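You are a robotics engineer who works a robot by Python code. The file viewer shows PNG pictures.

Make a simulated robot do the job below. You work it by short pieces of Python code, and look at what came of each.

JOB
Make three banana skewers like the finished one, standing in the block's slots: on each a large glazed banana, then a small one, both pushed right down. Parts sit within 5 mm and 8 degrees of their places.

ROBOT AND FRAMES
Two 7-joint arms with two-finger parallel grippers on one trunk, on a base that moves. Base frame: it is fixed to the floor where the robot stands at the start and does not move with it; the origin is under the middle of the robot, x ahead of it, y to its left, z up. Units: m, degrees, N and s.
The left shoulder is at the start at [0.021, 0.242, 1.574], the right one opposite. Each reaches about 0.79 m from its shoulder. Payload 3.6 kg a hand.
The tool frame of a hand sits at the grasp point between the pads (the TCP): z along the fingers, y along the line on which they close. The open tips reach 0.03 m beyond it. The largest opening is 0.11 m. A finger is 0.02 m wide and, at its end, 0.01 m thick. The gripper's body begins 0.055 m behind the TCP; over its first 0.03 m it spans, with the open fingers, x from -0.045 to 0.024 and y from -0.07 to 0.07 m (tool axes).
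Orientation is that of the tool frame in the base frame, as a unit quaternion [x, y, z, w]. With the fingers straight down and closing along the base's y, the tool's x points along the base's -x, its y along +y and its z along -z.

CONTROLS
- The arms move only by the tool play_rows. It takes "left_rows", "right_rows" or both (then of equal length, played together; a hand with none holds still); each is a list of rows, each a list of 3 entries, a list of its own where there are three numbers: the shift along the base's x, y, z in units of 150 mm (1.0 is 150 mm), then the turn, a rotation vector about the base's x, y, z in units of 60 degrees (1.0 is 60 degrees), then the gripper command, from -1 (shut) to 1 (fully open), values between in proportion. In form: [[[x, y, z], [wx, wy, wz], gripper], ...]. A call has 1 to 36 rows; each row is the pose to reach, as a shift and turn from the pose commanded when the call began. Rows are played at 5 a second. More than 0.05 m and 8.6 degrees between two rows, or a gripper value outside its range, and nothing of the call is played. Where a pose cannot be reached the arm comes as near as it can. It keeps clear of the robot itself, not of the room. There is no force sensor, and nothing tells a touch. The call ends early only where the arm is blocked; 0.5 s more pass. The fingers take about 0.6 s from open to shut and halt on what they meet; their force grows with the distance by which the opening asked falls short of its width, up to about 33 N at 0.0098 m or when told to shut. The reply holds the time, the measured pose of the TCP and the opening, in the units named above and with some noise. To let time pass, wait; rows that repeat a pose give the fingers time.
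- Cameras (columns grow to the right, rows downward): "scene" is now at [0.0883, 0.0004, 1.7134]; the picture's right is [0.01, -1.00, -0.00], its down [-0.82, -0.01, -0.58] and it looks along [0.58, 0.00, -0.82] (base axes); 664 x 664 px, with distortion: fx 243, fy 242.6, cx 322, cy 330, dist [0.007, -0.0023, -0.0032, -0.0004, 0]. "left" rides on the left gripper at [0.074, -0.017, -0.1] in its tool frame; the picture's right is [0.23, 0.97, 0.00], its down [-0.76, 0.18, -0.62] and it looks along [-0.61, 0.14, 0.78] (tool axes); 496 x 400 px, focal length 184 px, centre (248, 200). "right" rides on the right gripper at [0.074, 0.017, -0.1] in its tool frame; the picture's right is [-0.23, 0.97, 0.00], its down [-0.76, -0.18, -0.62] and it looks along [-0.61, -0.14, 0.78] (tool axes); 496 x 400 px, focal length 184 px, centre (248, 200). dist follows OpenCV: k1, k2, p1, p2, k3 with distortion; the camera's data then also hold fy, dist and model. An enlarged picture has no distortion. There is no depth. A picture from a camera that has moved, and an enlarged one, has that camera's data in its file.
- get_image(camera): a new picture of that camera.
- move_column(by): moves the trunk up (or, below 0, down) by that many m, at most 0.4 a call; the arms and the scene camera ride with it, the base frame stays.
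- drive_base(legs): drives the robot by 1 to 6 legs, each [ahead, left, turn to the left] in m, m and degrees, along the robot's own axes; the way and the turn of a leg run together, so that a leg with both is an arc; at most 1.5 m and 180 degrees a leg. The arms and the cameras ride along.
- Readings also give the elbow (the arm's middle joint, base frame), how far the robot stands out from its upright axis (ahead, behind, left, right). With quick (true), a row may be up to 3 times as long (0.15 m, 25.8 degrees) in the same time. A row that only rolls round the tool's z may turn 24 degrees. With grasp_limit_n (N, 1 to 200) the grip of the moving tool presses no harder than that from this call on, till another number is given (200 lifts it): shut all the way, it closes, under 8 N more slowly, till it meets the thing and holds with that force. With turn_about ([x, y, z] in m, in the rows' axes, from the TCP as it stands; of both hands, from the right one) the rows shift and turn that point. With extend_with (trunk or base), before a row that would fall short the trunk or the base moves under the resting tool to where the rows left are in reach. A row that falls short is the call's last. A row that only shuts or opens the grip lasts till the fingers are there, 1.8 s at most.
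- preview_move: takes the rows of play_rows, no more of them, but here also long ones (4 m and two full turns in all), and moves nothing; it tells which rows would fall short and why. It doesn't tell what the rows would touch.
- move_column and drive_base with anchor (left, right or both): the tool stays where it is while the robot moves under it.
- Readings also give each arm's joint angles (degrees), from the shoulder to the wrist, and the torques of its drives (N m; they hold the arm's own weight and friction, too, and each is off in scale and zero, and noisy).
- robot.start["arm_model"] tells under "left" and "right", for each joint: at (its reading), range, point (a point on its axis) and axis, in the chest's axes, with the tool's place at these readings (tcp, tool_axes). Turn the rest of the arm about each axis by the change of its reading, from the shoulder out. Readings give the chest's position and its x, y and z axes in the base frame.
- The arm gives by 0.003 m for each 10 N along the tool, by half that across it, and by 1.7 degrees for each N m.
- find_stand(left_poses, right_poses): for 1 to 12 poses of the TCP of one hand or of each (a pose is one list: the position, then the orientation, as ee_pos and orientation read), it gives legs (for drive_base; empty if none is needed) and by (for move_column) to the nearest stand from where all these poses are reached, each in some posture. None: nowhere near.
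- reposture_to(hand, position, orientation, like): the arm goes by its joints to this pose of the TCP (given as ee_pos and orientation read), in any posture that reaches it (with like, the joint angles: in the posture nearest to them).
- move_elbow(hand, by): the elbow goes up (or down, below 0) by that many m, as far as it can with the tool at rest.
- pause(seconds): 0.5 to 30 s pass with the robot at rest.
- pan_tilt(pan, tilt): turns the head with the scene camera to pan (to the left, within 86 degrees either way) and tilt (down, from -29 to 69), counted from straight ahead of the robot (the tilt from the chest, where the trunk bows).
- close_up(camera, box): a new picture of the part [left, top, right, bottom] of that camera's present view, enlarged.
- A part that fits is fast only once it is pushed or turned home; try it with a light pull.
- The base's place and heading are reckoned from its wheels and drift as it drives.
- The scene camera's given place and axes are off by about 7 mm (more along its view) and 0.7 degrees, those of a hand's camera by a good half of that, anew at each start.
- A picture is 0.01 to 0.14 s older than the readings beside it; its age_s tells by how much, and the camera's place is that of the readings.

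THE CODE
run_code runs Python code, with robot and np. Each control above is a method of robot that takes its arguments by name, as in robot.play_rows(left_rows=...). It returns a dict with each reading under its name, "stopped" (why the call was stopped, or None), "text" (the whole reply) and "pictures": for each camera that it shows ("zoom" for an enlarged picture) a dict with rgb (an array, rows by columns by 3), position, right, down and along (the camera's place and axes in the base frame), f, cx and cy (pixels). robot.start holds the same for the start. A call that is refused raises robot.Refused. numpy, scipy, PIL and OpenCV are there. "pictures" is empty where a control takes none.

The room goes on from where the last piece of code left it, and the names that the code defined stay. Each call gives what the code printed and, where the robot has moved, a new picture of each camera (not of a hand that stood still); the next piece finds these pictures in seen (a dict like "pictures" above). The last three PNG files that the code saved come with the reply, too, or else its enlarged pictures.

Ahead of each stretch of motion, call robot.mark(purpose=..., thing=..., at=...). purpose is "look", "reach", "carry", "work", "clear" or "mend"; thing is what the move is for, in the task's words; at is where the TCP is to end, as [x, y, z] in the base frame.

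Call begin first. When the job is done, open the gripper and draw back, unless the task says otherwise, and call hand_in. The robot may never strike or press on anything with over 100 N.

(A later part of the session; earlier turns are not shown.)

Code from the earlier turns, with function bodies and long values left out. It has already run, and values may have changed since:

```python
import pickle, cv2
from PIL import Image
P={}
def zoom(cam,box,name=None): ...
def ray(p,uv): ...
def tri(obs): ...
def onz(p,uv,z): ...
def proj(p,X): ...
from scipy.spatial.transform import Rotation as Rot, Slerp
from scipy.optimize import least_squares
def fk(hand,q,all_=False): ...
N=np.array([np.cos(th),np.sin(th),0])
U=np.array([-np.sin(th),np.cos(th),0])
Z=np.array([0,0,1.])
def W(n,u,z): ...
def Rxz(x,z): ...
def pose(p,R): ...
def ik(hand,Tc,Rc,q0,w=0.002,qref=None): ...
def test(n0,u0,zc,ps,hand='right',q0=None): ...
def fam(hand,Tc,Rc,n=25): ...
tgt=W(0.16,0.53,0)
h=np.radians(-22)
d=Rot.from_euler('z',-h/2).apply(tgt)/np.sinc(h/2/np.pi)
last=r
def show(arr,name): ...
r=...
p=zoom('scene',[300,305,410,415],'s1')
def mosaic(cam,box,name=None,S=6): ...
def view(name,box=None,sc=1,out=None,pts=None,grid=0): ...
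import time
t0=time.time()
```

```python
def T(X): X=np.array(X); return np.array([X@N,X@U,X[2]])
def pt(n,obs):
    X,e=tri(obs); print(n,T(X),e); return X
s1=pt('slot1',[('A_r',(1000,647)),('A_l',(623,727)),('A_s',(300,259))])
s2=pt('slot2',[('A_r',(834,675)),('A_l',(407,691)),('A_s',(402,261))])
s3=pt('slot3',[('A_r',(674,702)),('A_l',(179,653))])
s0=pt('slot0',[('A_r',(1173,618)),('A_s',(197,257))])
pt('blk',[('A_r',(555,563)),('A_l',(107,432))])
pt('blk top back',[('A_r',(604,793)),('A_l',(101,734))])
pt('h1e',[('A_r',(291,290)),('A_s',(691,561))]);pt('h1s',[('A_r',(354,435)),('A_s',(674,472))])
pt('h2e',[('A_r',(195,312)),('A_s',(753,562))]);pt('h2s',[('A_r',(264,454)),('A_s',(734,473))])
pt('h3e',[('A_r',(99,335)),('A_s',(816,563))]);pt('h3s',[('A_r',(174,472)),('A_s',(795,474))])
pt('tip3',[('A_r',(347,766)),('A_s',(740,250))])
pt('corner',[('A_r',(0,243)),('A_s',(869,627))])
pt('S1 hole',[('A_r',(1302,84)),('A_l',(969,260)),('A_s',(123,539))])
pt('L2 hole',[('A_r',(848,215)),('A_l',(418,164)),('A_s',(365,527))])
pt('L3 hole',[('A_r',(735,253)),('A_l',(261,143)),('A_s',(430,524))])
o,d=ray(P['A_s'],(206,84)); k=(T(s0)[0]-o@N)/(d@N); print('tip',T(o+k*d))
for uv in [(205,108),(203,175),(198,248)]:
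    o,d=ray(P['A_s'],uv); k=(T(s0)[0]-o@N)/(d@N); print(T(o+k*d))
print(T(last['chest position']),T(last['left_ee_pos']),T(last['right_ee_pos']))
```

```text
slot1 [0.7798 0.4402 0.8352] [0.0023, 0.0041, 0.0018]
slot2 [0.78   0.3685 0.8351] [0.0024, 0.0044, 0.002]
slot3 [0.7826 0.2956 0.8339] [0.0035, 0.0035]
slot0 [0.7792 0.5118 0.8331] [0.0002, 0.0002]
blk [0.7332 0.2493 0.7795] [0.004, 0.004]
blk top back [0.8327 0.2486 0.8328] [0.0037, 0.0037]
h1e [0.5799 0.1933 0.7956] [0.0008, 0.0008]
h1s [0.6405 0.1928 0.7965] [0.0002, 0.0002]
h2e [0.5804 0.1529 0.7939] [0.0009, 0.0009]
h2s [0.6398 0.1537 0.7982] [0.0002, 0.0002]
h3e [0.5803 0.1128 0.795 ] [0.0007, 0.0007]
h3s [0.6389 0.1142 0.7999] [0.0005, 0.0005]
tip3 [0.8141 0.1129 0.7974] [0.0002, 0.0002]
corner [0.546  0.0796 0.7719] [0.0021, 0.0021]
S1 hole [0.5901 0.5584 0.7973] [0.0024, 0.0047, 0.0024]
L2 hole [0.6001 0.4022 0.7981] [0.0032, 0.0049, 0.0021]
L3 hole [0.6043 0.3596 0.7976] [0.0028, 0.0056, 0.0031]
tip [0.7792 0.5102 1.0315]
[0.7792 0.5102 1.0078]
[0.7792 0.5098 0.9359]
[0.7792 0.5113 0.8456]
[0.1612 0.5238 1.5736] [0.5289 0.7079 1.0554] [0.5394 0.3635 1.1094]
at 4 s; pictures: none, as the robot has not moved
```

```python
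def Rp(a,yaw=0):
    # a: finger pitch below horizontal (0 = forward, 90 = down, >90 = back), camera on the far/top side
    a=np.radians(a); R=Rxz(N*np.sin(a)+Z*np.cos(a),N*np.cos(a)-Z*np.sin(a))
    return Rot.from_euler('z',yaw,degrees=True).as_matrix()@R
ps=[('pre',W(0.64,0.193,0.95),Rp(100)),('sk1',W(0.643,0.193,0.817),Rp(105)),('sk3',W(0.643,0.113,0.817),Rp(105)),('mid',W(0.66,0.25,0.92),Rp(60)),
('slot3',W(0.758,0.296,0.86),Rp(15)),('slot1',W(0.758,0.44,0.86),Rp(15)),('low1',W(0.765,0.44,0.9),Rp(0,15)),('top1',W(0.765,0.44,1.09),Rp(0,15)),('top3',W(0.765,0.296,1.09),Rp(0)),('low3',W(0.765,0.296,0.9),Rp(0)),
('mid',W(0.66,0.4,0.95),Rp(45)),
('S1',W(0.62,0.56,0.812),Rp(90)),('L1',W(0.625,0.485,0.812),Rp(90,-90)),('S2',W(0.68,0.47,0.812),Rp(90,-90)),('L3',W(0.63,0.33,0.812),Rp(90,-45))]
for zc in [1.25,1.2,1.15]:
    print(zc); test(0.161,0.524,zc,ps,q0=np.array([35,43,-35,78,88,-111,-128.]))
r=robot.find_stand(right_poses=[pose(p,R) for n,p,R in ps[1:13]]); print(r['text'])
```

```text
1.25
   pre [  53.   39.  -47.   74.  114. -137. -105.] 0.0 0.0 elbow [ 0.24 -0.42  1.11]
   sk1 [  51.   27.  -52.   45.   93. -113. -133.] 0.0 0.0 elbow [ 0.25 -0.36  1.08]
   sk3 [  54.   28.  -51.   31.   90. -107. -149.] 0.0 0.0 elbow [ 0.26 -0.37  1.1 ]
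   mid [  31.   41.  -39.  103.   60.  -92. -114.] 0.0 0.0 elbow [ 0.16 -0.43  1.05]
   slot3 [ 29.  27. -53.  71. -36. -38. -75.] 0.0 0.0 elbow [ 0.18 -0.36  1.01]
   slot1 [ 36.  10. -65.  62. -32. -53. -69.] 0.0 0.0 elbow [ 0.21 -0.27  1.01]
   low1 [ 42.  18. -76.  63. -60. -45. -41.] 0.0 0.0 elbow [ 0.23 -0.31  1.03]
   top1 [ 51.  28. -66.  96. -14. -51. -84.] 0.0 0.0 elbow [ 0.25 -0.37  1.08]
   top3 [ 44.  41. -58. 101. -13. -57. -81.] 0.0 0.0 elbow [ 0.21 -0.43  1.08]
   low3 [ 38.  30. -71.  69. -51. -53. -41.] 0.0 0.0 elbow [ 0.2  -0.37  1.03]
   mid [ 49.  32. -71. 108.  42. -94. -81.] 0.0 0.0 elbow [ 0.24 -0.38  1.07]
   S1 [  53.   -8.  -71.   45.   76.  -96. -100.] 0.0 0.0 elbow [ 0.27 -0.17  1.07]
   L1 [  45.    3.  -58.   60.   71. -106.  -11.] 0.0 0.0 elbow [ 0.25 -0.23  1.04]
   S2 [ 54.  -4. -57.  36.  70. -94. -27.] 0.0 0.0 elbow [ 0.28 -0.19  1.08]
   L3 [  43.   25.  -58.   74.   80. -102.  -65.] 0.0 0.0 elbow [ 0.23 -0.35  1.05]
1.2
   pre [  63.   43.  -57.   78.  125. -137. -100.] 0.0 0.0 elbow [ 0.24 -0.44  1.11]
   sk1 [  55.   33.  -58.   56.  105. -119. -122.] 0.0 0.0 elbow [ 0.25 -0.39  1.05]
   sk3 [  56.   36.  -56.   46.  102. -116. -137.] 0.0 0.0 elbow [ 0.25 -0.41  1.06]
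   mid [  40.   47.  -45.  107.   69.  -96. -107.] 0.0 0.0 elbow [ 0.18 -0.45  1.04]
   slot3 [ 34.  33. -59.  82. -20. -46. -79.] 0.0 0.0 elbow [ 0.19 -0.39  0.98]
   slot1 [ 39.  15. -66.  74. -19. -60. -76.] 0.0 0.0 elbow [ 0.22 -0.29  0.97]
   low1 [ 43.  22. -73.  75. -47. -45. -56.] 0.0 0.0 elbow [ 0.23 -0.33  0.99]
   top1 [ 57.  30. -67. 100.  -4. -56. -88.] 0.0 0.0 elbow [ 0.26 -0.37  1.06]
   top3 [ 52.  44. -60. 106.  -2. -62. -83.] 0.0 0.0 elbow [ 0.22 -0.44  1.06]
   low3 [ 41.  35. -71.  80. -40. -54. -52.] 0.0 0.0 elbow [ 0.2 -0.4  1. ]
   mid [  55.   33.  -71.  112.   52. -102.  -78.] 0.0 0.0 elbow [ 0.25 -0.39  1.05]
   S1 [  56.   -4.  -72.   56.   84. -105.  -90.] 0.0 0.0 elbow [ 0.28 -0.19  1.04]
   L1 [  50.    7.  -63.   69.   83. -113.   -1.] 0.0 0.0 elbow [ 0.27 -0.25  1.01]
   S2 [  56.    1.  -61.   50.   80. -105.  -16.] 0.0 0.0 elbow [ 0.29 -0.22  1.04]
   L3 [  48.   29.  -60.   81.   89. -110.  -57.] 0.0 0.0 elbow [ 0.24 -0.37  1.02]
1.15
   pre [  73.   46.  -65.   79.  135. -140.  -95.] 0.0 0.0 elbow [ 0.25 -0.45  1.09]
   sk1 [  60.   37.  -63.   64.  115. -125. -114.] 0.0 0.0 elbow [ 0.25 -0.41  1.03]
   sk3 [  60.   41.  -60.   55.  112. -124. -128.] 0.0 0.0 elbow [ 0.24 -0.43  1.04]
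   mid [  49.   50.  -49.  110.   78. -102. -102.] 0.0 0.0 elbow [ 0.2  -0.47  1.02]
   slot3 [ 39.  38. -62.  91.  -9. -53. -83.] 0.0 0.0 elbow [ 0.2  -0.41  0.96]
   slot1 [ 45.  19. -70.  83.  -7. -68. -77.] 0.0 0.0 elbow [ 0.24 -0.32  0.94]
   low1 [ 48.  26. -75.  84. -34. -48. -64.] 0.0 0.0 elbow [ 0.24 -0.35  0.96]
   top1 [ 64.  31. -67. 103.   6. -60. -90.] 0.0 0.0 elbow [ 0.28 -0.38  1.04]
   top3 [ 57.  45. -59. 108.   7. -66. -88.] 0.0 0.0 elbow [ 0.23 -0.44  1.03]
   low3 [ 43.  39. -68.  90. -30. -55. -62.] 0.0 0.0 elbow [ 0.2  -0.42  0.97]
   mid [  60.   33.  -68.  115.   61. -109.  -76.] 0.0 0.0 elbow [ 0.26 -0.39  1.02]
   S1 [  61.   -2.  -71.   64.   92. -113.  -83.] 0.0 0.0 elbow [ 0.29 -0.2   1.01]
   L1 [  60.   11.  -72.   75.   96. -113.    6.] 0.0 0.0 elbow [ 0.29 -0.27  1.  ]
   S2 [  64.    6.  -70.   58.   94. -109.   -8.] 0.0 0.0 elbow [ 0.3  -0.25  1.02]
   L3 [  56.   33.  -66.   87.   98. -113.  -51.] 0.0 0.0 elbow [ 0.25 -0.39  1.  ]
legs: []
by: -0.5
at 4 s; pictures: scene
```

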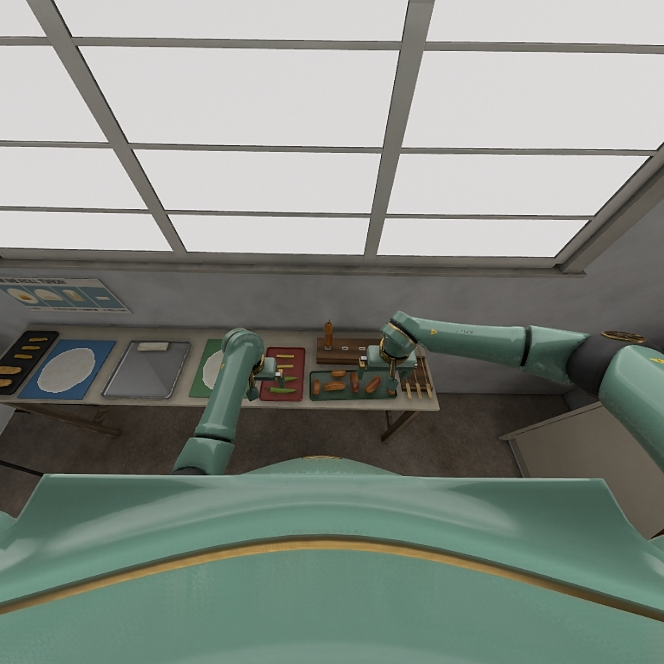

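```python
robot.mark(purpose="reach",thing="skewers",at=list(map(float,last['right_ee_pos'])))
r=robot.move_column(by=-0.38,anchor="both"); print(r['text']); last=r
print(T(r['chest position']),T(r['left_ee_pos']),T(r['right_ee_pos']))
```

```text
time_s: 4.1
left_ee_pos: [0.7556, 0.4586, 1.0552]
left_orientation: [0.185, 0.983, 0.0, 0.0]
left_grip_width: 0.1102
left_joint angles: [6.4, -6.3, -4.2, 84.1, 30.2, -110.8, 40.7]
left_joint torques: [9.19, -1.84, -0.86, 6.51, 0.03, -0.03, 0.01]
left_elbow: [0.4986, 0.589, 1.2688]
left hand out of reach, approached as far as the arm can: row 1
right_ee_pos: [0.6363, 0.1354, 1.1094]
right_orientation: [0.184, 0.983, 0.001, 0.0]
right_grip_width: 0.11
right_joint angles: [54.9, 34.8, -93.3, 93.1, -145.4, 82.4, -138.5]
right_joint torques: [15.12, 1.97, 4.88, 3.3, -0.11, 0.01, -0.1]
right_elbow: [0.4284, -0.0296, 1.4155]
trunk travel left (down, up): [-0.687, 0.076]
robot x, y, heading: [0.3442, 0.4298, -21.2]
stands out: [0.435, 0.319, 0.3, 0.463]
chest position: [0.3459, 0.4257, 1.5736]
chest axes: [[0.9317, -0.3632, -0.0017], [0.3632, 0.9317, 0.0004], [0.0015, -0.001, 1.0]]
head pan, tilt: [0.4, 54.7]
[0.1612 0.5243 1.5736] [0.5288 0.7083 1.0552] [0.5392 0.3639 1.1094]
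at 4 s; pictures: scene
```

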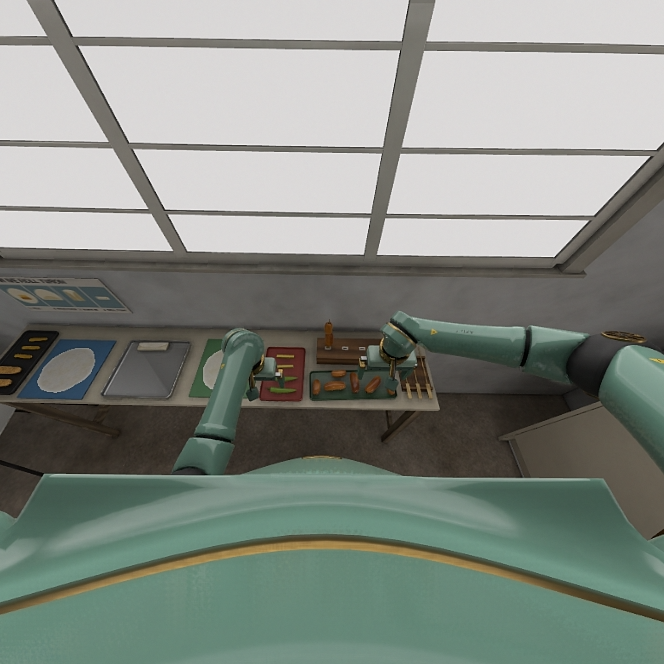

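```python
from scipy.interpolate import CubicSpline, PchipInterpolator
def cur(hand):
    return np.array(last[hand+'_ee_pos'],float), Rot.from_quat(last[hand+'_orientation']).as_matrix()
GR={'left':1.0,'right':1.0}
def gw(w): return float(np.clip(w/0.055-1,-1,1))
def mkrows(hand,wps,v=0.035,w=7.0,start=None,ease=2.0,n=None):
    """wps: list of (pos,R,grip). smooth path through them, eased at both ends"""
    p0,R0=start if start is not None else cur(hand)
    Ps=[p0]+[np.array(a[0],float) for a in wps]; Rs=[R0]+[a[1] for a in wps]; G=[GR[hand]]+[a[2] for a in wps]
    s=[0]
    for i in range(1,len(Ps)):
        s.append(s[-1]+max(np.linalg.norm(Ps[i]-Ps[i-1])/v,np.degrees(Rot.from_matrix(Rs[i]@Rs[i-1].T).magnitude())/w,0.3))
    s=np.array(s); fp=PchipInterpolator(s,np.array([T(p) for p in Ps])) if len(s)>2 else (lambda t: T(Ps[0])+(T(Ps[1])-T(Ps[0]))*t/s[-1])
    sl=Slerp(s,Rot.from_matrix(np.array(Rs)))
    ss=np.linspace(0,s[-1],600); pp=np.array([W(*fp(t)) for t in ss]); rr=sl(ss)
    ds=np.maximum(np.linalg.norm(np.diff(pp,axis=0),axis=1)/v,np.degrees((rr[1:]*rr[:-1].inv()).magnitude())/w)+1e-6
    L=np.r_[0,np.cumsum(ds)]
    nn=n or max(1,int(np.ceil(L[-1]+ease)))
    tt=np.linspace(0,nn,400); e=max(ease,1e-3); vel=np.minimum(1,np.minimum(tt,nn-tt)/e+1e-3); cs=np.r_[0,np.cumsum((vel[1:]+vel[:-1])/2)]; cs/=cs[-1]
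    rows=[]; path=[]
    for k in range(1,nn+1):
        t=float(np.clip(np.interp(np.interp(k,tt,cs)*L[-1],L,ss),0,s[-1]))
        p=W(*fp(t)); R=sl(t).as_matrix(); g=float(np.interp(t,s,G))
        rows.append([list(map(float,(p-p0)/0.15)),list(map(float,np.degrees(Rot.from_matrix(R@R0.T).as_rotvec())/60)),float(np.clip(g,-1,1))]); path.append((p,R))
    return rows,path
def brief(r,hand='right'):
    p=np.array(r[hand+'_ee_pos']); R=Rot.from_quat(r[hand+'_orientation']).as_matrix()
    print('t',r['time_s'],'stopped',r['stopped'],'tcp',T(p),'x',T(R[:,0]),'z',T(R[:,2]),'w',r[hand+'_grip_width'],'q',r[hand+'_joint angles'],'tau',r[hand+'_joint torques'],'chest',T(r['chest position']))
    for l in r['text'].split('\n'):
        if any(s in l for s in ['reach','block','short','stop']): print('   !',l)
def go(hand,wps,preview=False,**kw):
    global last
    extra={k:kw.pop(k) for k in list(kw) if k in('grasp_limit_n',)}
    rows,path=mkrows(hand,wps,**kw)
    if preview:
        r=robot.preview_move(**{hand+'_rows':rows}); print(len(rows),'rows:',r['text']); return path
    r=robot.play_rows(**{hand+'_rows':rows},**extra); last=r; GR[hand]=rows[-1][2]; brief(r,hand); return r
RL=Rxz(-N,-U*np.sin(np.radians(65))-Z*np.cos(np.radians(65)))
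go('left',[(W(0.66,0.74,1.35),RL,1.0)],preview=True,v=0.04)
c=np.array(last['chest position']); Rc=np.array(last['chest axes']).T
print(ik('left',Rc.T@(W(0.66,0.74,1.35)-c),Rc.T@RL,last['left_joint angles']))
print(ik('right',Rc.T@(W(0.62,0.193,1.33)-c),Rc.T@Rp(95),[55,40,-55,78,115,-130,-110]))
```

```text
12 rows: every row is in reach
(array([  38.4336,   16.7769,    2.9313,   70.4539,  131.5509, -135.5303,
         65.6339]), np.float64(2.3609955807695942e-06), np.float64(0.00046902944800463316))
(array([  59.8846,   50.4104,  -55.3962,   90.2513,  121.7043, -131.2953,
        -98.4521]), np.float64(1.0026964893910984e-07), np.float64(1.6160986188084023e-05))
at 4 s; pictures: scene
```

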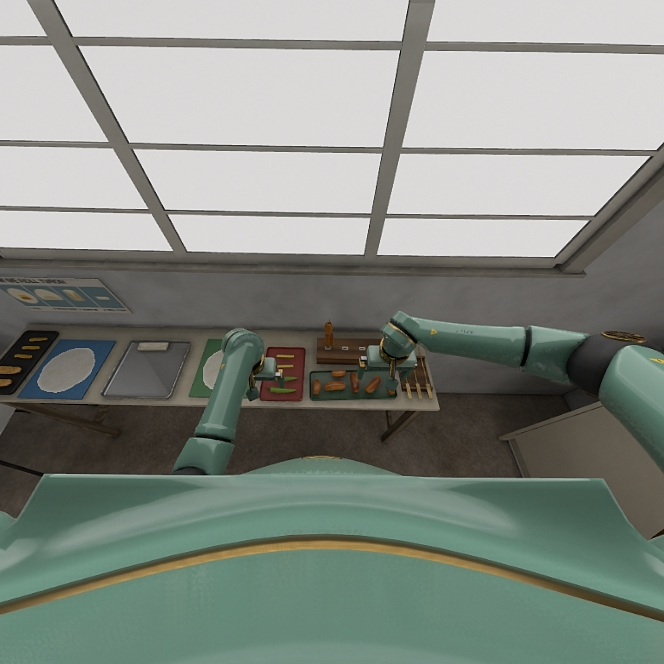

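```python
qa=np.array(last['right_joint angles']); 
for tg in [W(0.62,0.193,1.33),W(0.58,0.2,1.33)]:
    qb=ik('right',Rc.T@(tg-c),Rc.T@Rp(95),[55,40,-55,78,115,-130,-110])[0]; print(qb)
    for t in np.linspace(0,1,11):
        p,R=fk('right',qa+(qb-qa)*t); print(round(t,1),T(c+Rc@p),T(Rc@R[:,2]))
sp=seen['scene']
for uv,z in [((330,326),0.777),((200,327),0.777)]: print(T(onz(sp,uv,z)))
```

```text
[  59.8846   50.4104  -55.3962   90.2513  121.7043 -131.2953  -98.4521]
0.0 [0.539  0.3625 1.1103] [ 0.0004  0.0002 -1.    ]
0.1 [0.5477 0.4304 1.1469] [-0.0445  0.4235 -0.9048]
0.2 [0.5864 0.4793 1.2141] [ 0.0759  0.7533 -0.6533]
0.3 [0.6514 0.4865 1.291 ] [ 0.3419  0.8696 -0.3562]
0.4 [0.7237 0.4459 1.3506] [ 0.6546  0.7401 -0.1538]
0.5 [0.7786 0.3725 1.3748] [ 0.8852  0.4432 -0.1415]
0.6 [0.7983 0.294  1.3638] [ 0.9397  0.1238 -0.3186]
0.7 [0.7791 0.2351 1.3347] [ 0.8    -0.0883 -0.5934]
0.8 [0.7314 0.2051 1.3113] [ 0.5211 -0.1456 -0.8409]
0.9 [0.6728 0.196  1.3095] [ 0.1959 -0.0895 -0.9765]
1.0 [0.62  0.193 1.33 ] [-0.0872 -0.     -0.9962]
[  57.3643   56.1584  -56.113   101.633   123.3863 -128.9471  -93.4758]
0.0 [0.539  0.3625 1.1103] [ 0.0004  0.0002 -1.    ]
0.1 [0.5407 0.43   1.1475] [-0.0575  0.4265 -0.9026]
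0.2 [0.5724 0.4789 1.2154] [ 0.0485  0.7595 -0.6486]
0.3 [0.6309 0.4874 1.2919] [ 0.303   0.8851 -0.3532]
0.4 [0.6984 0.4504 1.3504] [ 0.6125  0.7747 -0.1569]
0.5 [0.7507 0.3823 1.3734] [ 0.8507  0.5035 -0.1509]
0.6 [0.7695 0.3086 1.3618] [ 0.9213  0.2057 -0.33  ]
0.7 [0.7496 0.252  1.3333] [ 0.7986 -0.0012 -0.6018]
0.8 [0.7001 0.2206 1.3106] [ 0.5299 -0.0744 -0.8448]
0.9 [0.6379 0.2076 1.3093] [ 0.2044 -0.0508 -0.9776]
1.0 [0.58 0.2  1.33] [-0.0872 -0.     -0.9962]
[0.9351 0.5017 0.777 ]
[0.9163 1.1189 0.777 ]
at 4 s; pictures: none, as the robot has not moved
```

```python
tg=W(0.60,0.193,1.33); R=Rp(100)
qb=ik('right',Rc.T@(tg-c),Rc.T@R,[55,45,-55,85,118,-130,-100])[0]; print(qb)
robot.mark(purpose="reach",thing="first skewer",at=list(map(float,W(0.60,0.193,0.95))))
r=robot.reposture_to(hand='right',position=list(map(float,tg)),orientation=list(map(float,Rot.from_matrix(R).as_quat())),like=list(map(float,qb))); last=r; brief(r)
robot.mark(purpose="clear",thing="left hand off the table, to the side of the block",at=list(map(float,W(0.66,0.74,0.97))))
go('left',[(W(0.66,0.74,1.35),RL,1.0)],v=0.04)
```

```text
[  61.3421   51.759   -58.5253   91.207   129.0294 -135.2608  -94.157 ]
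t 9.8 stopped None tcp [0.6003 0.1923 1.3298] x [ 0.9842  0.0023 -0.177 ] z [-0.177   0.0019 -0.9842] w 0.11 q [61.7, 52.1, -59.2, 91.1, 129.1, -134.6, -94.8] tau [15.95, 3.75, 6.31, 2.67, -0.1, 0.0, -0.1] chest [0.1623 0.5249 1.5742]
t 12.5 stopped None tcp [0.6625 0.7389 1.3501] x [-1.      0.0023 -0.0002] z [-0.002  -0.9059 -0.4234] w 0.1102 q [38.5, 15.0, 5.2, 70.5, 131.2, -138.6, 67.4] tau [16.03, 3.17, 1.61, 6.17, 0.7, 0.69, -0.01] chest [0.1624 0.525  1.5743]
at 12 s; pictures: scene, right, left
```

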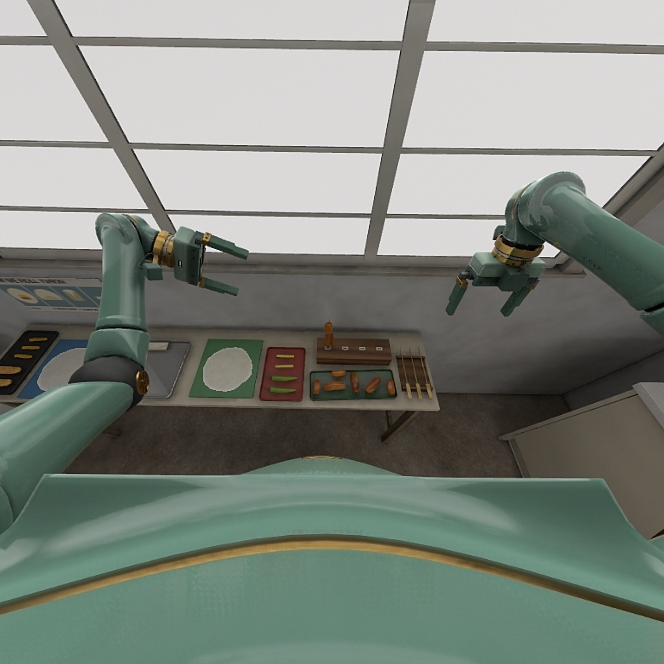

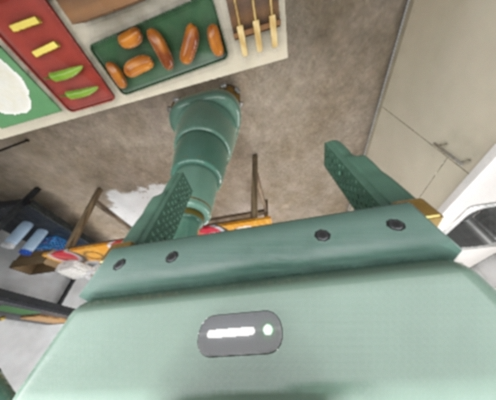

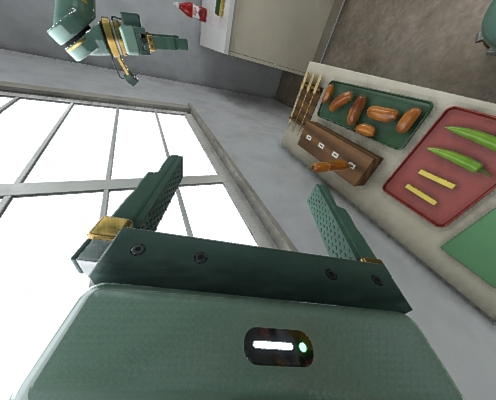

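```python
mosaic('scene',[300,305,445,415],'B_s'); mosaic('right',[60,0,300,130],'B_r'); mosaic('left',[275,55,440,190],'B_l')
robot.mark(purpose="reach",thing="first skewer",at=list(map(float,W(0.60,0.193,0.95))))
r=robot.move_column(by=-0.38); last=r; print(r['text']); brief(r); brief(r,'left')
view('B_s');view('B_r');view('B_l')
```

```text
time_s: 17.7
left_ee_pos: [0.8895, 0.4386, 0.9709]
left_orientation: [0.161, 0.829, -0.526, -0.102]
left_grip_width: 0.1102
left_joint angles: [42.3, 43.3, -27.5, 87.0, 141.5, -95.8, 47.1]
left_joint torques: [13.09, 5.23, 6.42, 3.98, 0.82, 0.41, 0.0]
left_elbow: [0.718, 0.7594, 1.0091]
right_ee_pos: [0.6293, -0.0468, 0.9504]
right_orientation: [0.978, -0.19, -0.087, -0.018]
right_grip_width: 0.11
right_joint angles: [71.3, 61.5, -65.5, 104.7, 129.8, -126.5, -93.4]
right_joint torques: [13.46, 3.39, 6.54, 1.08, -0.1, 0.07, -0.13]
right_elbow: [0.3789, -0.1237, 1.1261]
trunk travel left (down, up): [-0.307, 0.456]
robot x, y, heading: [0.3442, 0.4298, -21.2]
stands out: [0.564, 0.319, 0.521, 0.576]
chest position: [0.3942, 0.4087, 1.194]
chest axes: [[0.9223, -0.3596, -0.1414], [0.3632, 0.9317, 0.0], [0.1318, -0.0514, 0.9899]]
head pan, tilt: [0.4, 54.7]
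t 17.7 stopped None tcp [0.601  0.1923 0.9504] x [ 0.9842  0.0004 -0.1769] z [-0.1769  0.0021 -0.9842] w 0.11 q [71.3, 61.5, -65.5, 104.7, 129.8, -126.5, -93.4] tau [13.46, 3.39, 6.54, 1.08, -0.1, 0.07, -0.13] chest [0.2124 0.5266 1.194 ]
t 17.7 stopped None tcp [0.6604 0.7399 0.9709] x [-1.     -0.0005 -0.0003] z [ 0.0006 -0.9047 -0.426 ] w 0.1102 q [42.3, 43.3, -27.5, 87.0, 141.5, -95.8, 47.1] tau [13.09, 5.23, 6.42, 3.98, 0.82, 0.41, 0.0] chest [0.2124 0.5266 1.194 ]
at 18 s; pictures: scene, right, left, v_B_s.png, v_B_r.png, v_B_l.png
```

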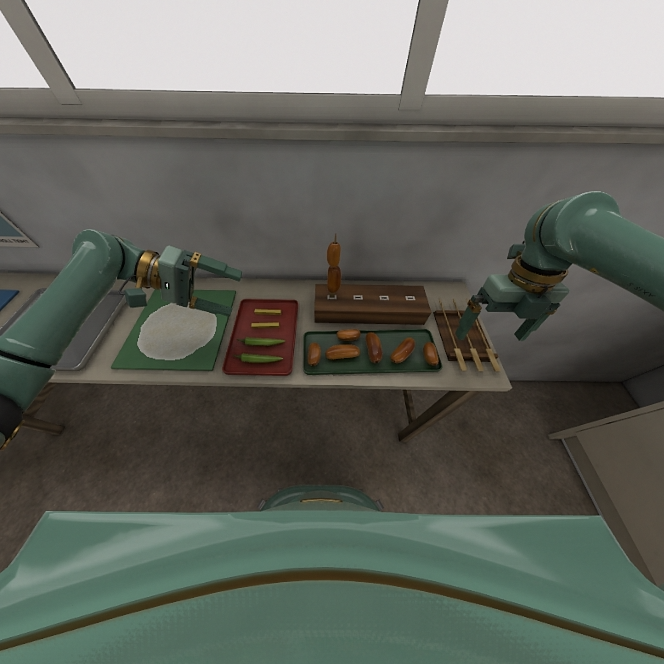

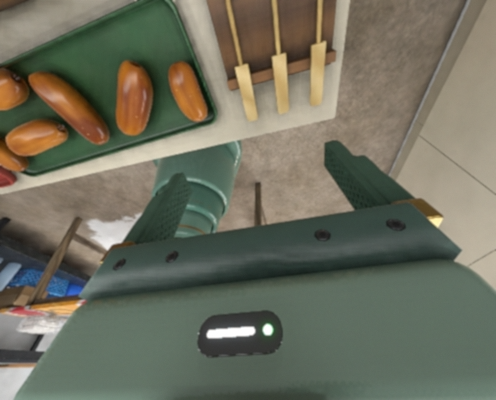

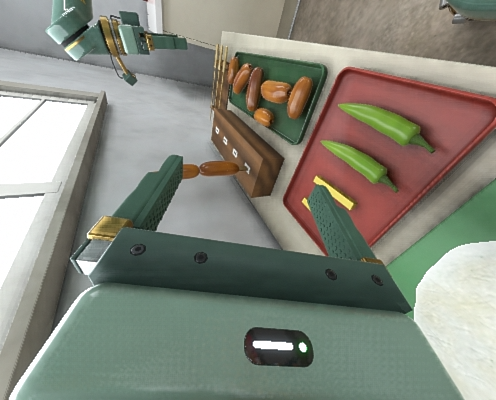

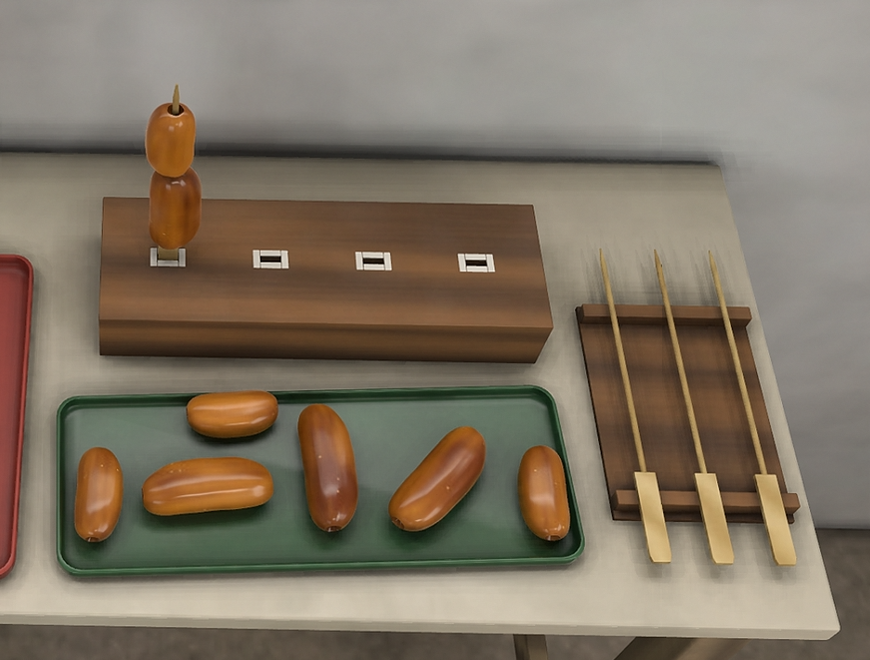

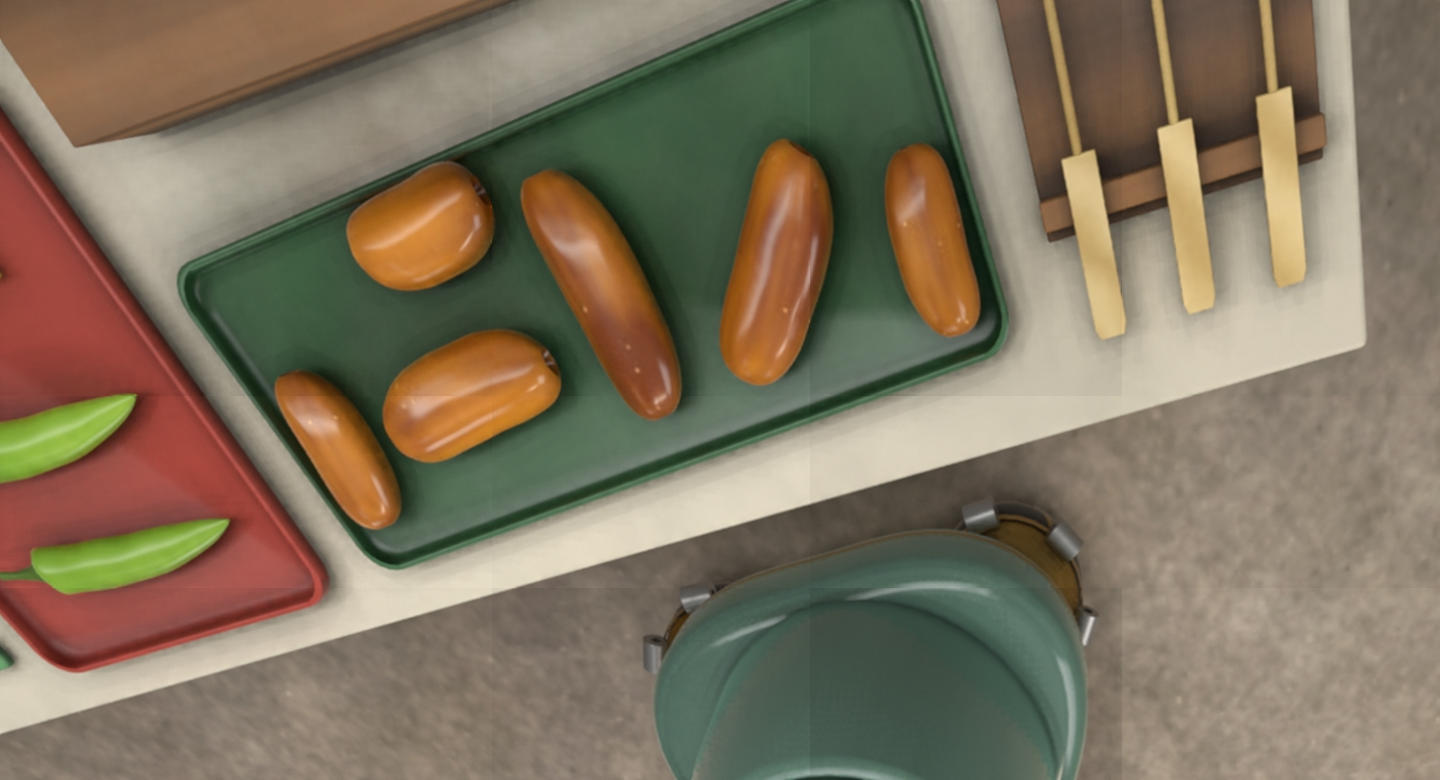

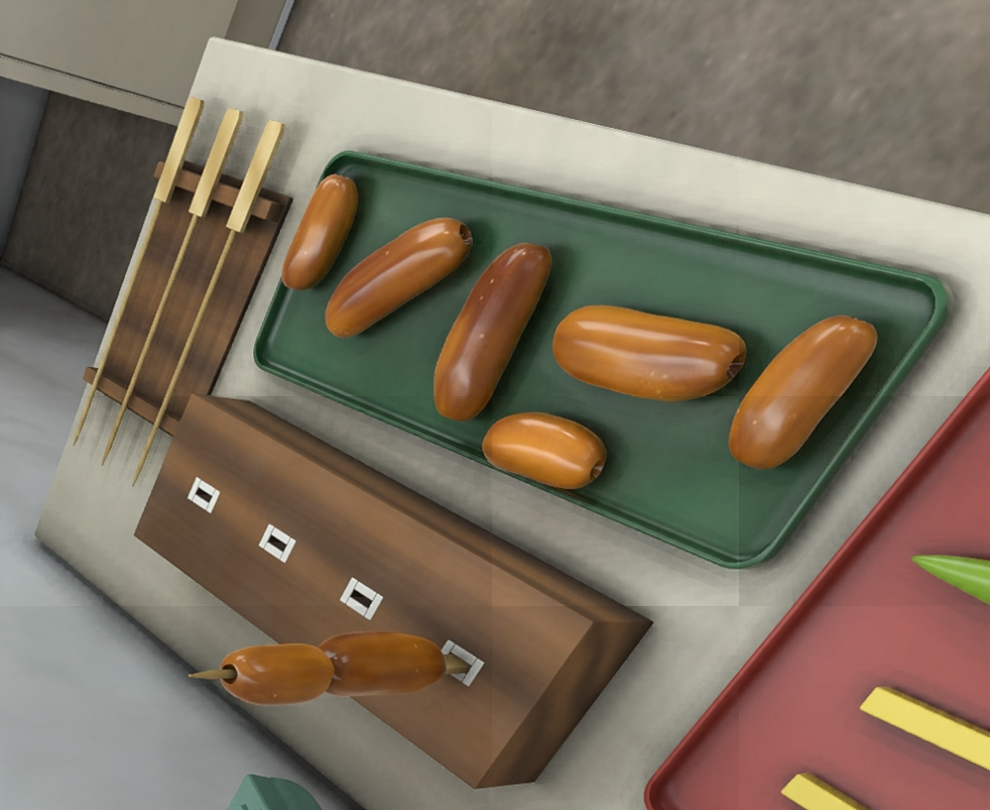

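```python
mosaic('scene',[295,225,520,400],'C_s'); mosaic('right',[0,0,350,185],'C_r'); mosaic('left',[160,25,340,205],'C_l')
view('C_s');view('C_r',box=[900,0,2100,900]);view('C_l')
```

```text
at 18 s; pictures: v_C_s.png, v_C_r.png, v_C_l.png
```

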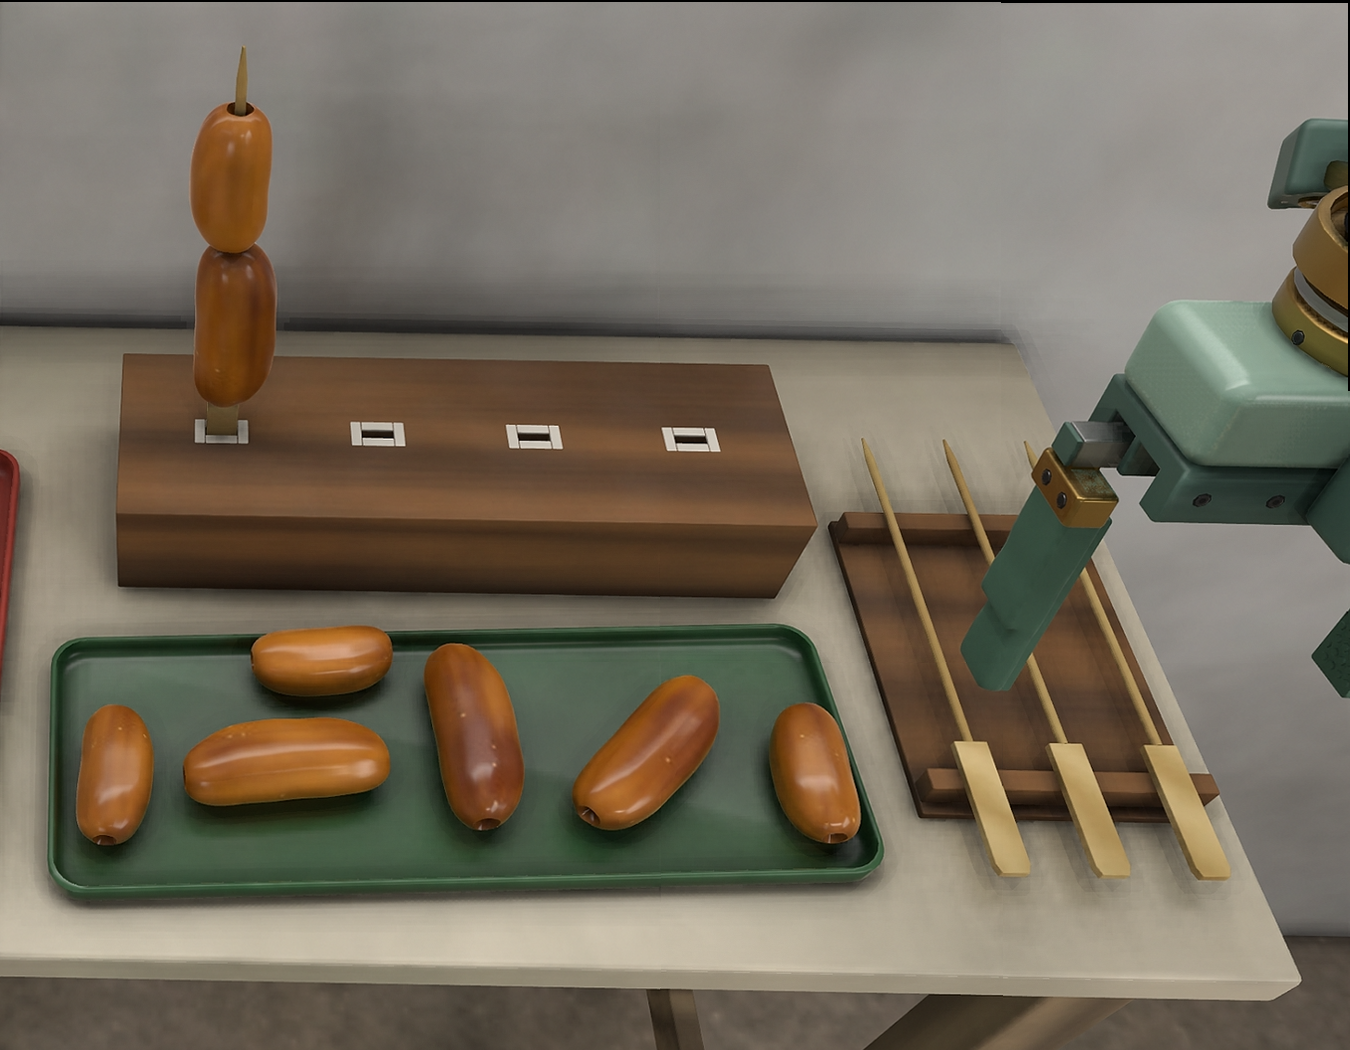

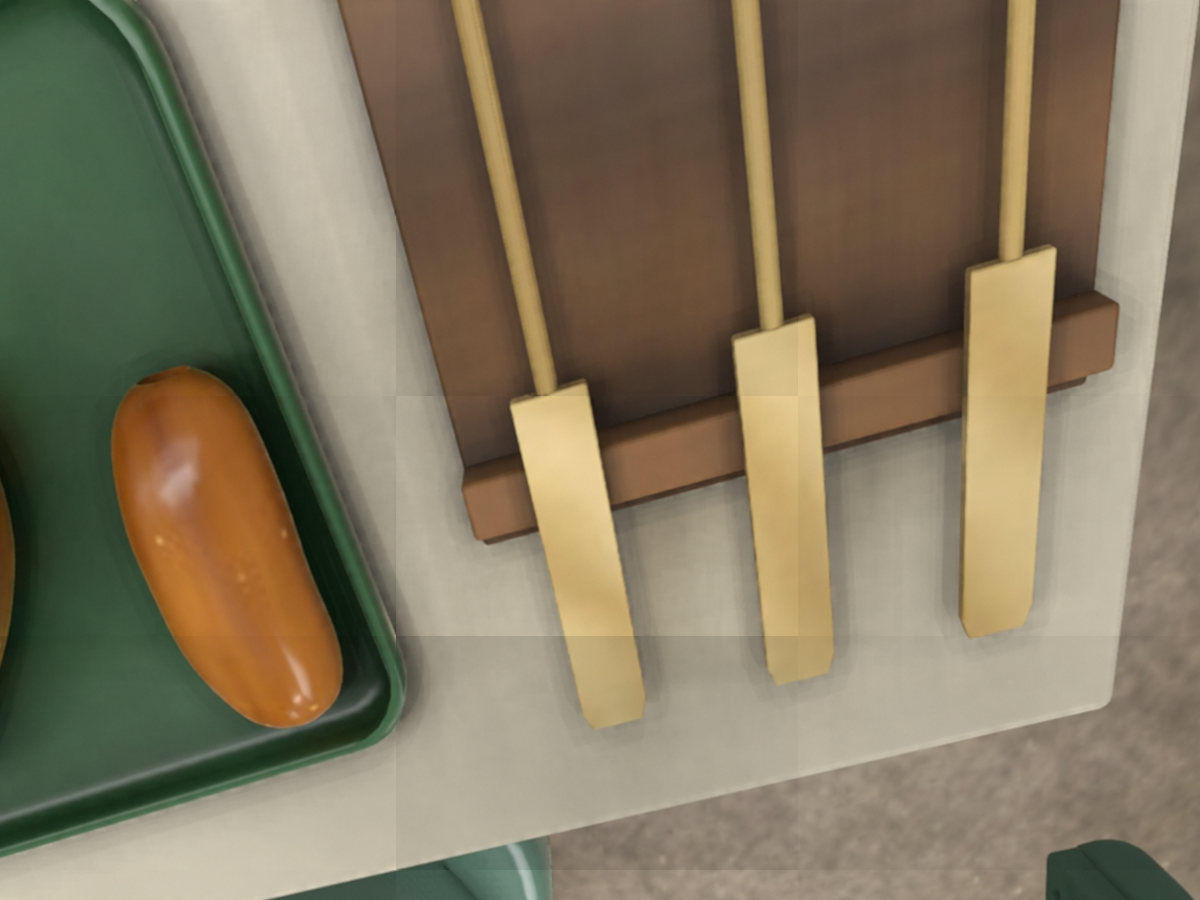

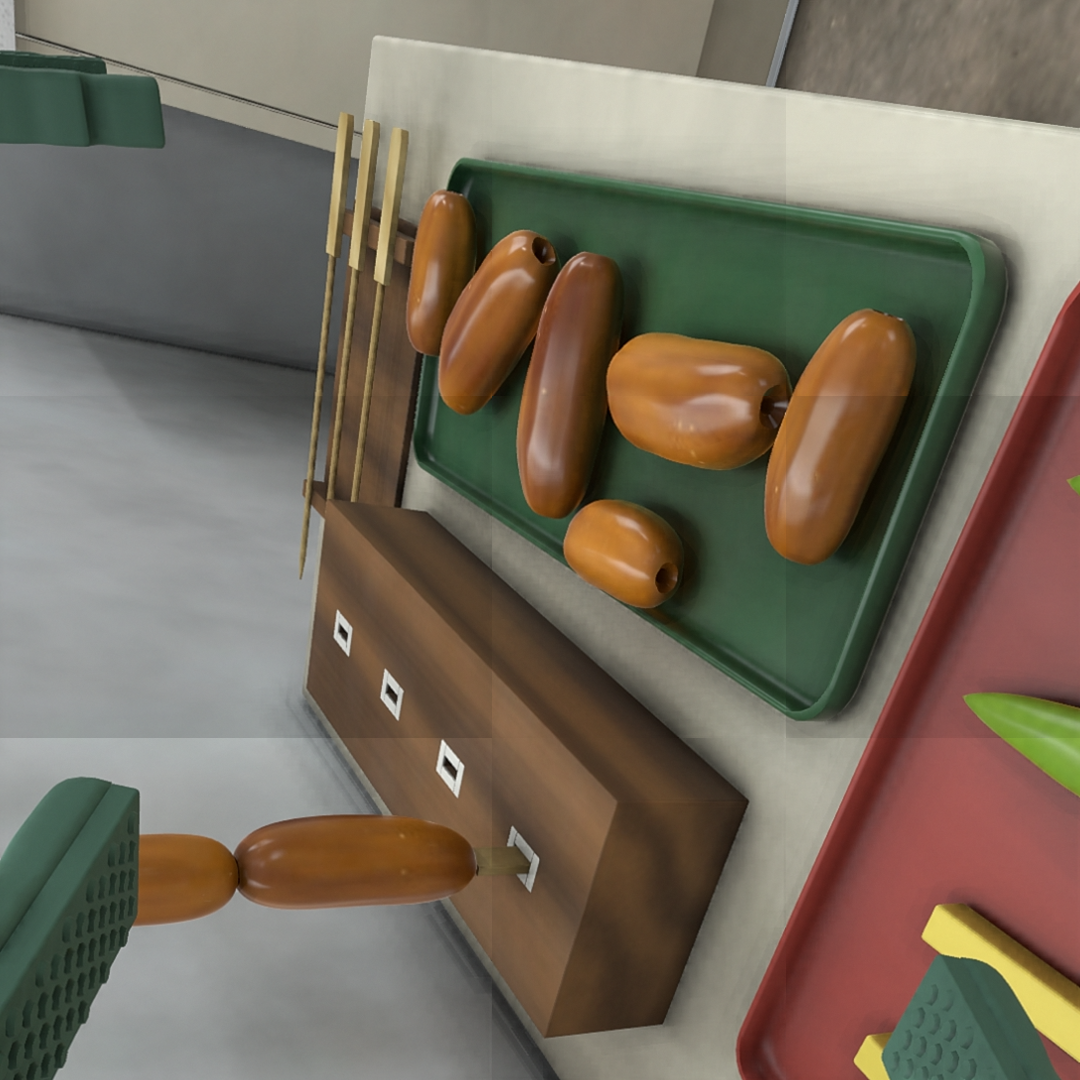

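```python
OBS={
'B_s':dict(BTBL=(103,198),BTBR=(533,205),BTFL=(99,321),BTFR=(553,327),BBFL=(99,355),BBFR=(536,363),s0=(168,257),s1=(270,259),s2=(373,261),s3=(476,263),t0=(176,84),t1=(600,248),t2=(656,249),t3=(710,250),h1L=(633,472),h1R=(655,472),h2L=(694,473),h2R=(716,474),h3L=(755,474),h3R=(776,475),h1e=(661,560),h2e=(723,562),h3e=(786,563)),
'C_s':dict(BTBL=(123,354),BTBR=(768,365),BTFL=(117,514),BTFR=(817,526),BBFL=(118,586),BBFR=(774,598),s0=(221,431),s1=(378,434),s2=(534,436),s3=(691,439),t0=(244,46),t1=(863,438),t2=(944,439),t3=(1025,440),h1L=(953,741),h1R=(986,742),h2L=(1047,743),h2R=(1081,744),h3L=(1142,745),h3R=(1176,746),h1e=(1016,873),h2e=(1115,875),h3e=(1215,877)),
'A_r':dict(BBFR=(555,563),BTFR=(542,632),BTBR=(604,793),BTBL=(1277,688),s3=(674,702),s2=(834,675),s1=(1000,647),s0=(1173,618),t1=(495,742),t2=(420,754),t3=(347,766),h1L=(370,432),h1R=(337,438),h2L=(280,451),h2R=(248,457),h3L=(190,469),h3R=(159,475),h1e=(290,290),h2e=(194,312),h3e=(98,335)),
'B_r':dict(h1L=(1061,159),h1R=(1095,150),h2L=(1157,128),h2R=(1191,119),h3L=(1256,96),h3R=(1291,87),h1e=(1112,337),h2e=(1201,311),h3e=(1291,285),BTFL=(75,147)),
'C_r':dict(h1L=(1410,404),h1R=(1486,383),h2L=(1633,340),h2R=(1714,318),h3L=(1868,272),h3R=(1956,249),h1e=(1518,723),h2e=(1704,678),h3e=(1897,632)),
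'A_l':dict(BBFR=(107,432),BTBR=(101,734),s3=(179,653),s2=(407,691),s1=(623,727)),
'B_l':dict(BTFR=(192,394),BTBR=(134,535),BTBL=(477,787),BTFL=(592,623),BBFL=(653,622),s3=(203,495),s2=(277,543),s1=(361,598),s0=(461,663),t0=(189,676),t1=(134,486),t2=(102,465),t3=(74,446)),
'C_l':dict(BTFR=(327,500),BTBR=(306,690),BTBL=(547,1037),BTFL=(618,800),BBFL=(748,801),BBFR=(427,512),s3=(343,633),s2=(392,694),s1=(450,768),s0=(523,859),t3=(300,579))}
def slotc(name,uv,rad=60):
    im=P[name]['rgb']; x0=max(0,int(uv[0]-rad)); y0=max(0,int(uv[1]-rad)); c=im[y0:int(uv[1]+rad),x0:int(uv[0]+rad)].astype(float)
    b=c[...,2]; b4=cv2.resize(b,None,fx=4,fy=4,interpolation=cv2.INTER_CUBIC)
    thr=(np.percentile(b,99)+np.median(b))/2; m=(b4>thr).astype(np.uint8)
    m2=cv2.morphologyEx(m,cv2.MORPH_CLOSE,np.ones((13,13),np.uint8))
    n,lab,st,cen=cv2.connectedComponentsWithStats(m2)
    k=1+np.argmin([np.linalg.norm(cen[i]/4+[x0,y0]-uv)+(1e3 if st[i,4]<800 else 0) for i in range(1,n)])
    h=cv2.convexHull(np.argwhere(lab==k)[:,::-1].astype(np.float32)); M=cv2.moments(h)
    return ((M['m10']/M['m00']+.5)/4-.5+x0,(M['m01']/M['m00']+.5)/4-.5+y0)
for v in OBS:
    for k in ['s1','s2','s3']:
        if k in OBS[v]:
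            q=slotc(v,OBS[v][k],rad=60 if v=='A_l' else 38); d=np.array(q)-OBS[v][k]
            if np.abs(d).max()<3: OBS[v][k]=q
            else: print('skip',v,k,d)
CAL={c:np.zeros(6) for c in ['scene','left','right']}; VD={}
def camRt(p,cal=None,vd=None):
    R=np.column_stack([p['right'],p['down'],p['along']]); u_,_,vt=np.linalg.svd(R); R=u_@vt; o=np.array(p['position'],float)
    cal=CAL[p['cam']] if cal is None else cal
    if vd is not None: cal=cal+vd
    return R@Rot.from_rotvec(cal[3:]).as_matrix(), o+R@cal[:3]
def C(name):
    p=P[name]; R,o=camRt(p,vd=VD.get(name)); q=dict(p); q.update(position=o,right=R[:,0],down=R[:,1],along=R[:,2]); return q
PT={}
def BA(sig_px=1.0,sv=(0.0003,0.0006),verbose=True):
    views=list(OBS); names=sorted({k for v in views for k in OBS[v] if sum(k in OBS[w] for w in views)>1}); cams=list(CAL)
    X0=np.array([PT[k] if k in PT else tri([(C(v),OBS[v][k]) for v in views if k in OBS[v]])[0] for k in names])
    x0=np.r_[np.concatenate([CAL[c] for c in cams]),np.concatenate([VD.get(v,np.zeros(6)) for v in views]),X0.ravel()]
    idx={v:[names.index(k) for k in OBS[v] if k in names] for v in views}; uv={v:np.array([OBS[v][k] for k in OBS[v] if k in names],float) for v in views}
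    def res(x,split=False):
        cal=x[:18].reshape(3,6); vd=x[18:18+6*len(views)].reshape(-1,6); X=x[18+6*len(views):].reshape(-1,3); out={}
        for i,v in enumerate(views):
            p=P[v]; R,o=camRt(p,cal[cams.index(p['cam'])],vd[i]); d=(X[idx[v]]-o)@R
            out[v]=(d[:,:2]/d[:,2:]*p['f']+[p['cx'],p['cy']]-uv[v])
        if split: return out
        pri=[(cal/np.array([[.007]*3+[.012]*3,[.004]*3+[.007]*3,[.004]*3+[.007]*3])).ravel(),(vd/np.array([sv[0]]*3+[sv[1]]*3)).ravel()]
        return np.concatenate([o.ravel()/sig_px for o in out.values()]+pri)
    s=least_squares(res,x0,x_scale=1e-3,loss='soft_l1',f_scale=2.0)
    x=s.x; cov=np.linalg.inv(s.jac.T@s.jac); sd=np.sqrt(np.diag(cov))
    for i,c_ in enumerate(cams): CAL[c_]=x[6*i:6*i+6]
    for i,v in enumerate(views): VD[v]=x[18+6*i:24+6*i]
    o=18+6*len(views)
    for i,k in enumerate(names): PT[k]=x[o+3*i:o+3*i+3]
    if verbose:
        for i,c_ in enumerate(cams): print(c_,np.round(CAL[c_][:3]*1e3,2),np.round(np.degrees(CAL[c_][3:]),2),'sd',np.round(sd[6*i:6*i+3]*1e3,2),np.round(np.degrees(sd[6*i+3:6*i+6]),2))
        for v,e in res(x,True).items():
            ks=[k for k in OBS[v] if k in names]; n_=np.linalg.norm(e,axis=1)
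            print(v,'rms',round(float(np.sqrt((n_**2).mean())),2),'worst',ks[n_.argmax()],np.round(e[n_.argmax()],1),'vd',np.round(VD[v][:3]*1e3,2),np.round(np.degrees(VD[v][3:]),3))
        if verbose>1:
            for i,k in enumerate(names): print(k,T(PT[k]),np.round(sd[o+3*i:o+3*i+3]*1e3,2))
BA(verbose=2)
```

```text
scene [-2.87 -3.96  0.3 ] [-0.19  0.38 -0.23] sd [1.58 1.62 1.2 ] [0.1  0.13 0.12]
left [-1.36 -3.11 -6.74] [0.26 0.03 0.07] sd [1.18 1.49 0.76] [0.15 0.1  0.09]
right [-3.02  4.35 -1.22] [ 0.21 -0.07 -0.31] sd [0.74 0.98 0.93] [0.07 0.13 0.12]
B_s rms 1.01 worst BTFL [ 0.3 -2.2] vd [-0.03 -0.01  0.01] [-0.003 -0.018  0.01 ]
C_s rms 0.62 worst BTBL [-0.2  1. ] vd [ 0.02  0.   -0.01] [ 0.002  0.019 -0.01 ]
A_r rms 1.13 worst h2e [-3.1  0.5] vd [ 0.03  0.14 -0.14] [-0.004  0.008 -0.018]
B_r rms 0.74 worst h3L [-0.5  1.2] vd [ 0.01 -0.11  0.12] [0.001 0.01  0.002]
C_r rms 1.1 worst h2e [-2.  -0.3] vd [-0.05 -0.01  0.01] [ 0.005 -0.019  0.013]
A_l rms 0.18 worst BBFR [-0.2 -0.3] vd [-0.05 -0.03 -0.07] [ 0.004 -0.012  0.002]
B_l rms 0.9 worst BTFL [ 1.2 -1.5] vd [-0.13 -0.17 -0.08] [ 0.022 -0.018 -0.02 ]
C_l rms 0.75 worst BTBR [ 1.1 -1.4] vd [0.18 0.19 0.12] [-0.025  0.032  0.018]
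BBFL [0.729  0.5545 0.782 ] [0.84 0.83 1.38]
BBFR [0.729  0.2454 0.7825] [0.65 0.9  1.47]
BTBL [0.8274 0.5548 0.8352] [0.88 0.97 1.22]
BTBR [0.8277 0.2458 0.8368] [0.7  1.09 1.33]
BTFL [0.729  0.5542 0.8351] [0.78 0.73 1.24]
BTFR [0.7287 0.246  0.8368] [0.61 0.84 1.41]
h1L [0.6404 0.1965 0.8021] [0.42 0.4  1.38]
h1R [0.6402 0.1826 0.8022] [0.45 0.41 1.39]
h1e [0.5795 0.1895 0.8021] [0.43 0.36 1.36]
h2L [0.6405 0.1566 0.802 ] [0.5  0.43 1.41]
h2R [0.6403 0.1426 0.8021] [0.53 0.45 1.42]
h2e [0.5795 0.1493 0.8016] [0.52 0.41 1.38]
h3L [0.6406 0.1166 0.802 ] [0.59 0.49 1.44]
h3R [0.6403 0.1025 0.8021] [0.62 0.51 1.45]
h3e [0.5797 0.1094 0.802 ] [0.6  0.44 1.39]
s0 [0.7785 0.5081 0.8355] [0.74 0.84 1.21]
s1 [0.7782 0.4359 0.8365] [0.62 0.82 1.25]
s2 [0.778 0.364 0.837] [0.58 0.83 1.27]
s3 [0.7778 0.2923 0.8375] [0.6  0.88 1.3 ]
t0 [0.7819 0.508  1.0303] [0.82 0.93 1.19]
t1 [0.813  0.1906 0.8028] [0.94 1.39 1.83]
t2 [0.8131 0.1505 0.8031] [1.   1.55 1.89]
t3 [0.8128 0.1111 0.8036] [0.93 1.38 1.66]
at 18 s; pictures: none, as the robot has not moved
```

```python
def toolpose(name,hand='right'):
    rd=P[name]['read']; return np.array(rd[hand+'_ee_pos']),Rot.from_quat(rd[hand+'_orientation']).as_matrix()
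for v in ['A_r','B_r','C_r']:
    t,R=toolpose(v); p=P[v]; print(v,R.T@(p['position']-t)*1e3,R.T@p['right'],R.T@p['along'])
mosaic('right',[80,120,460,280],'C_rf')
view('C_rf',sc=0.6); view('C_s',box=[330,400,590,470],sc=5,out='v_slot',grid=20); view('C_l',box=[310,90,440,310],sc=4,out='v_h',grid=20)
```

```text
A_r [ 72.7866  17.2291 -98.8795] [-0.2295  0.9733  0.0025] [-0.6068 -0.1451  0.7815]
B_r [ 76.1016  17.5679 -99.3701] [-0.2269  0.9739  0.0002] [-0.607  -0.1416  0.782 ]
C_r [ 74.0004  16.7754 -99.4987] [-0.2261  0.974   0.0007] [-0.6067 -0.1413  0.7822]
at 18 s; pictures: v_C_rf.png, v_slot.png, v_h.png
```

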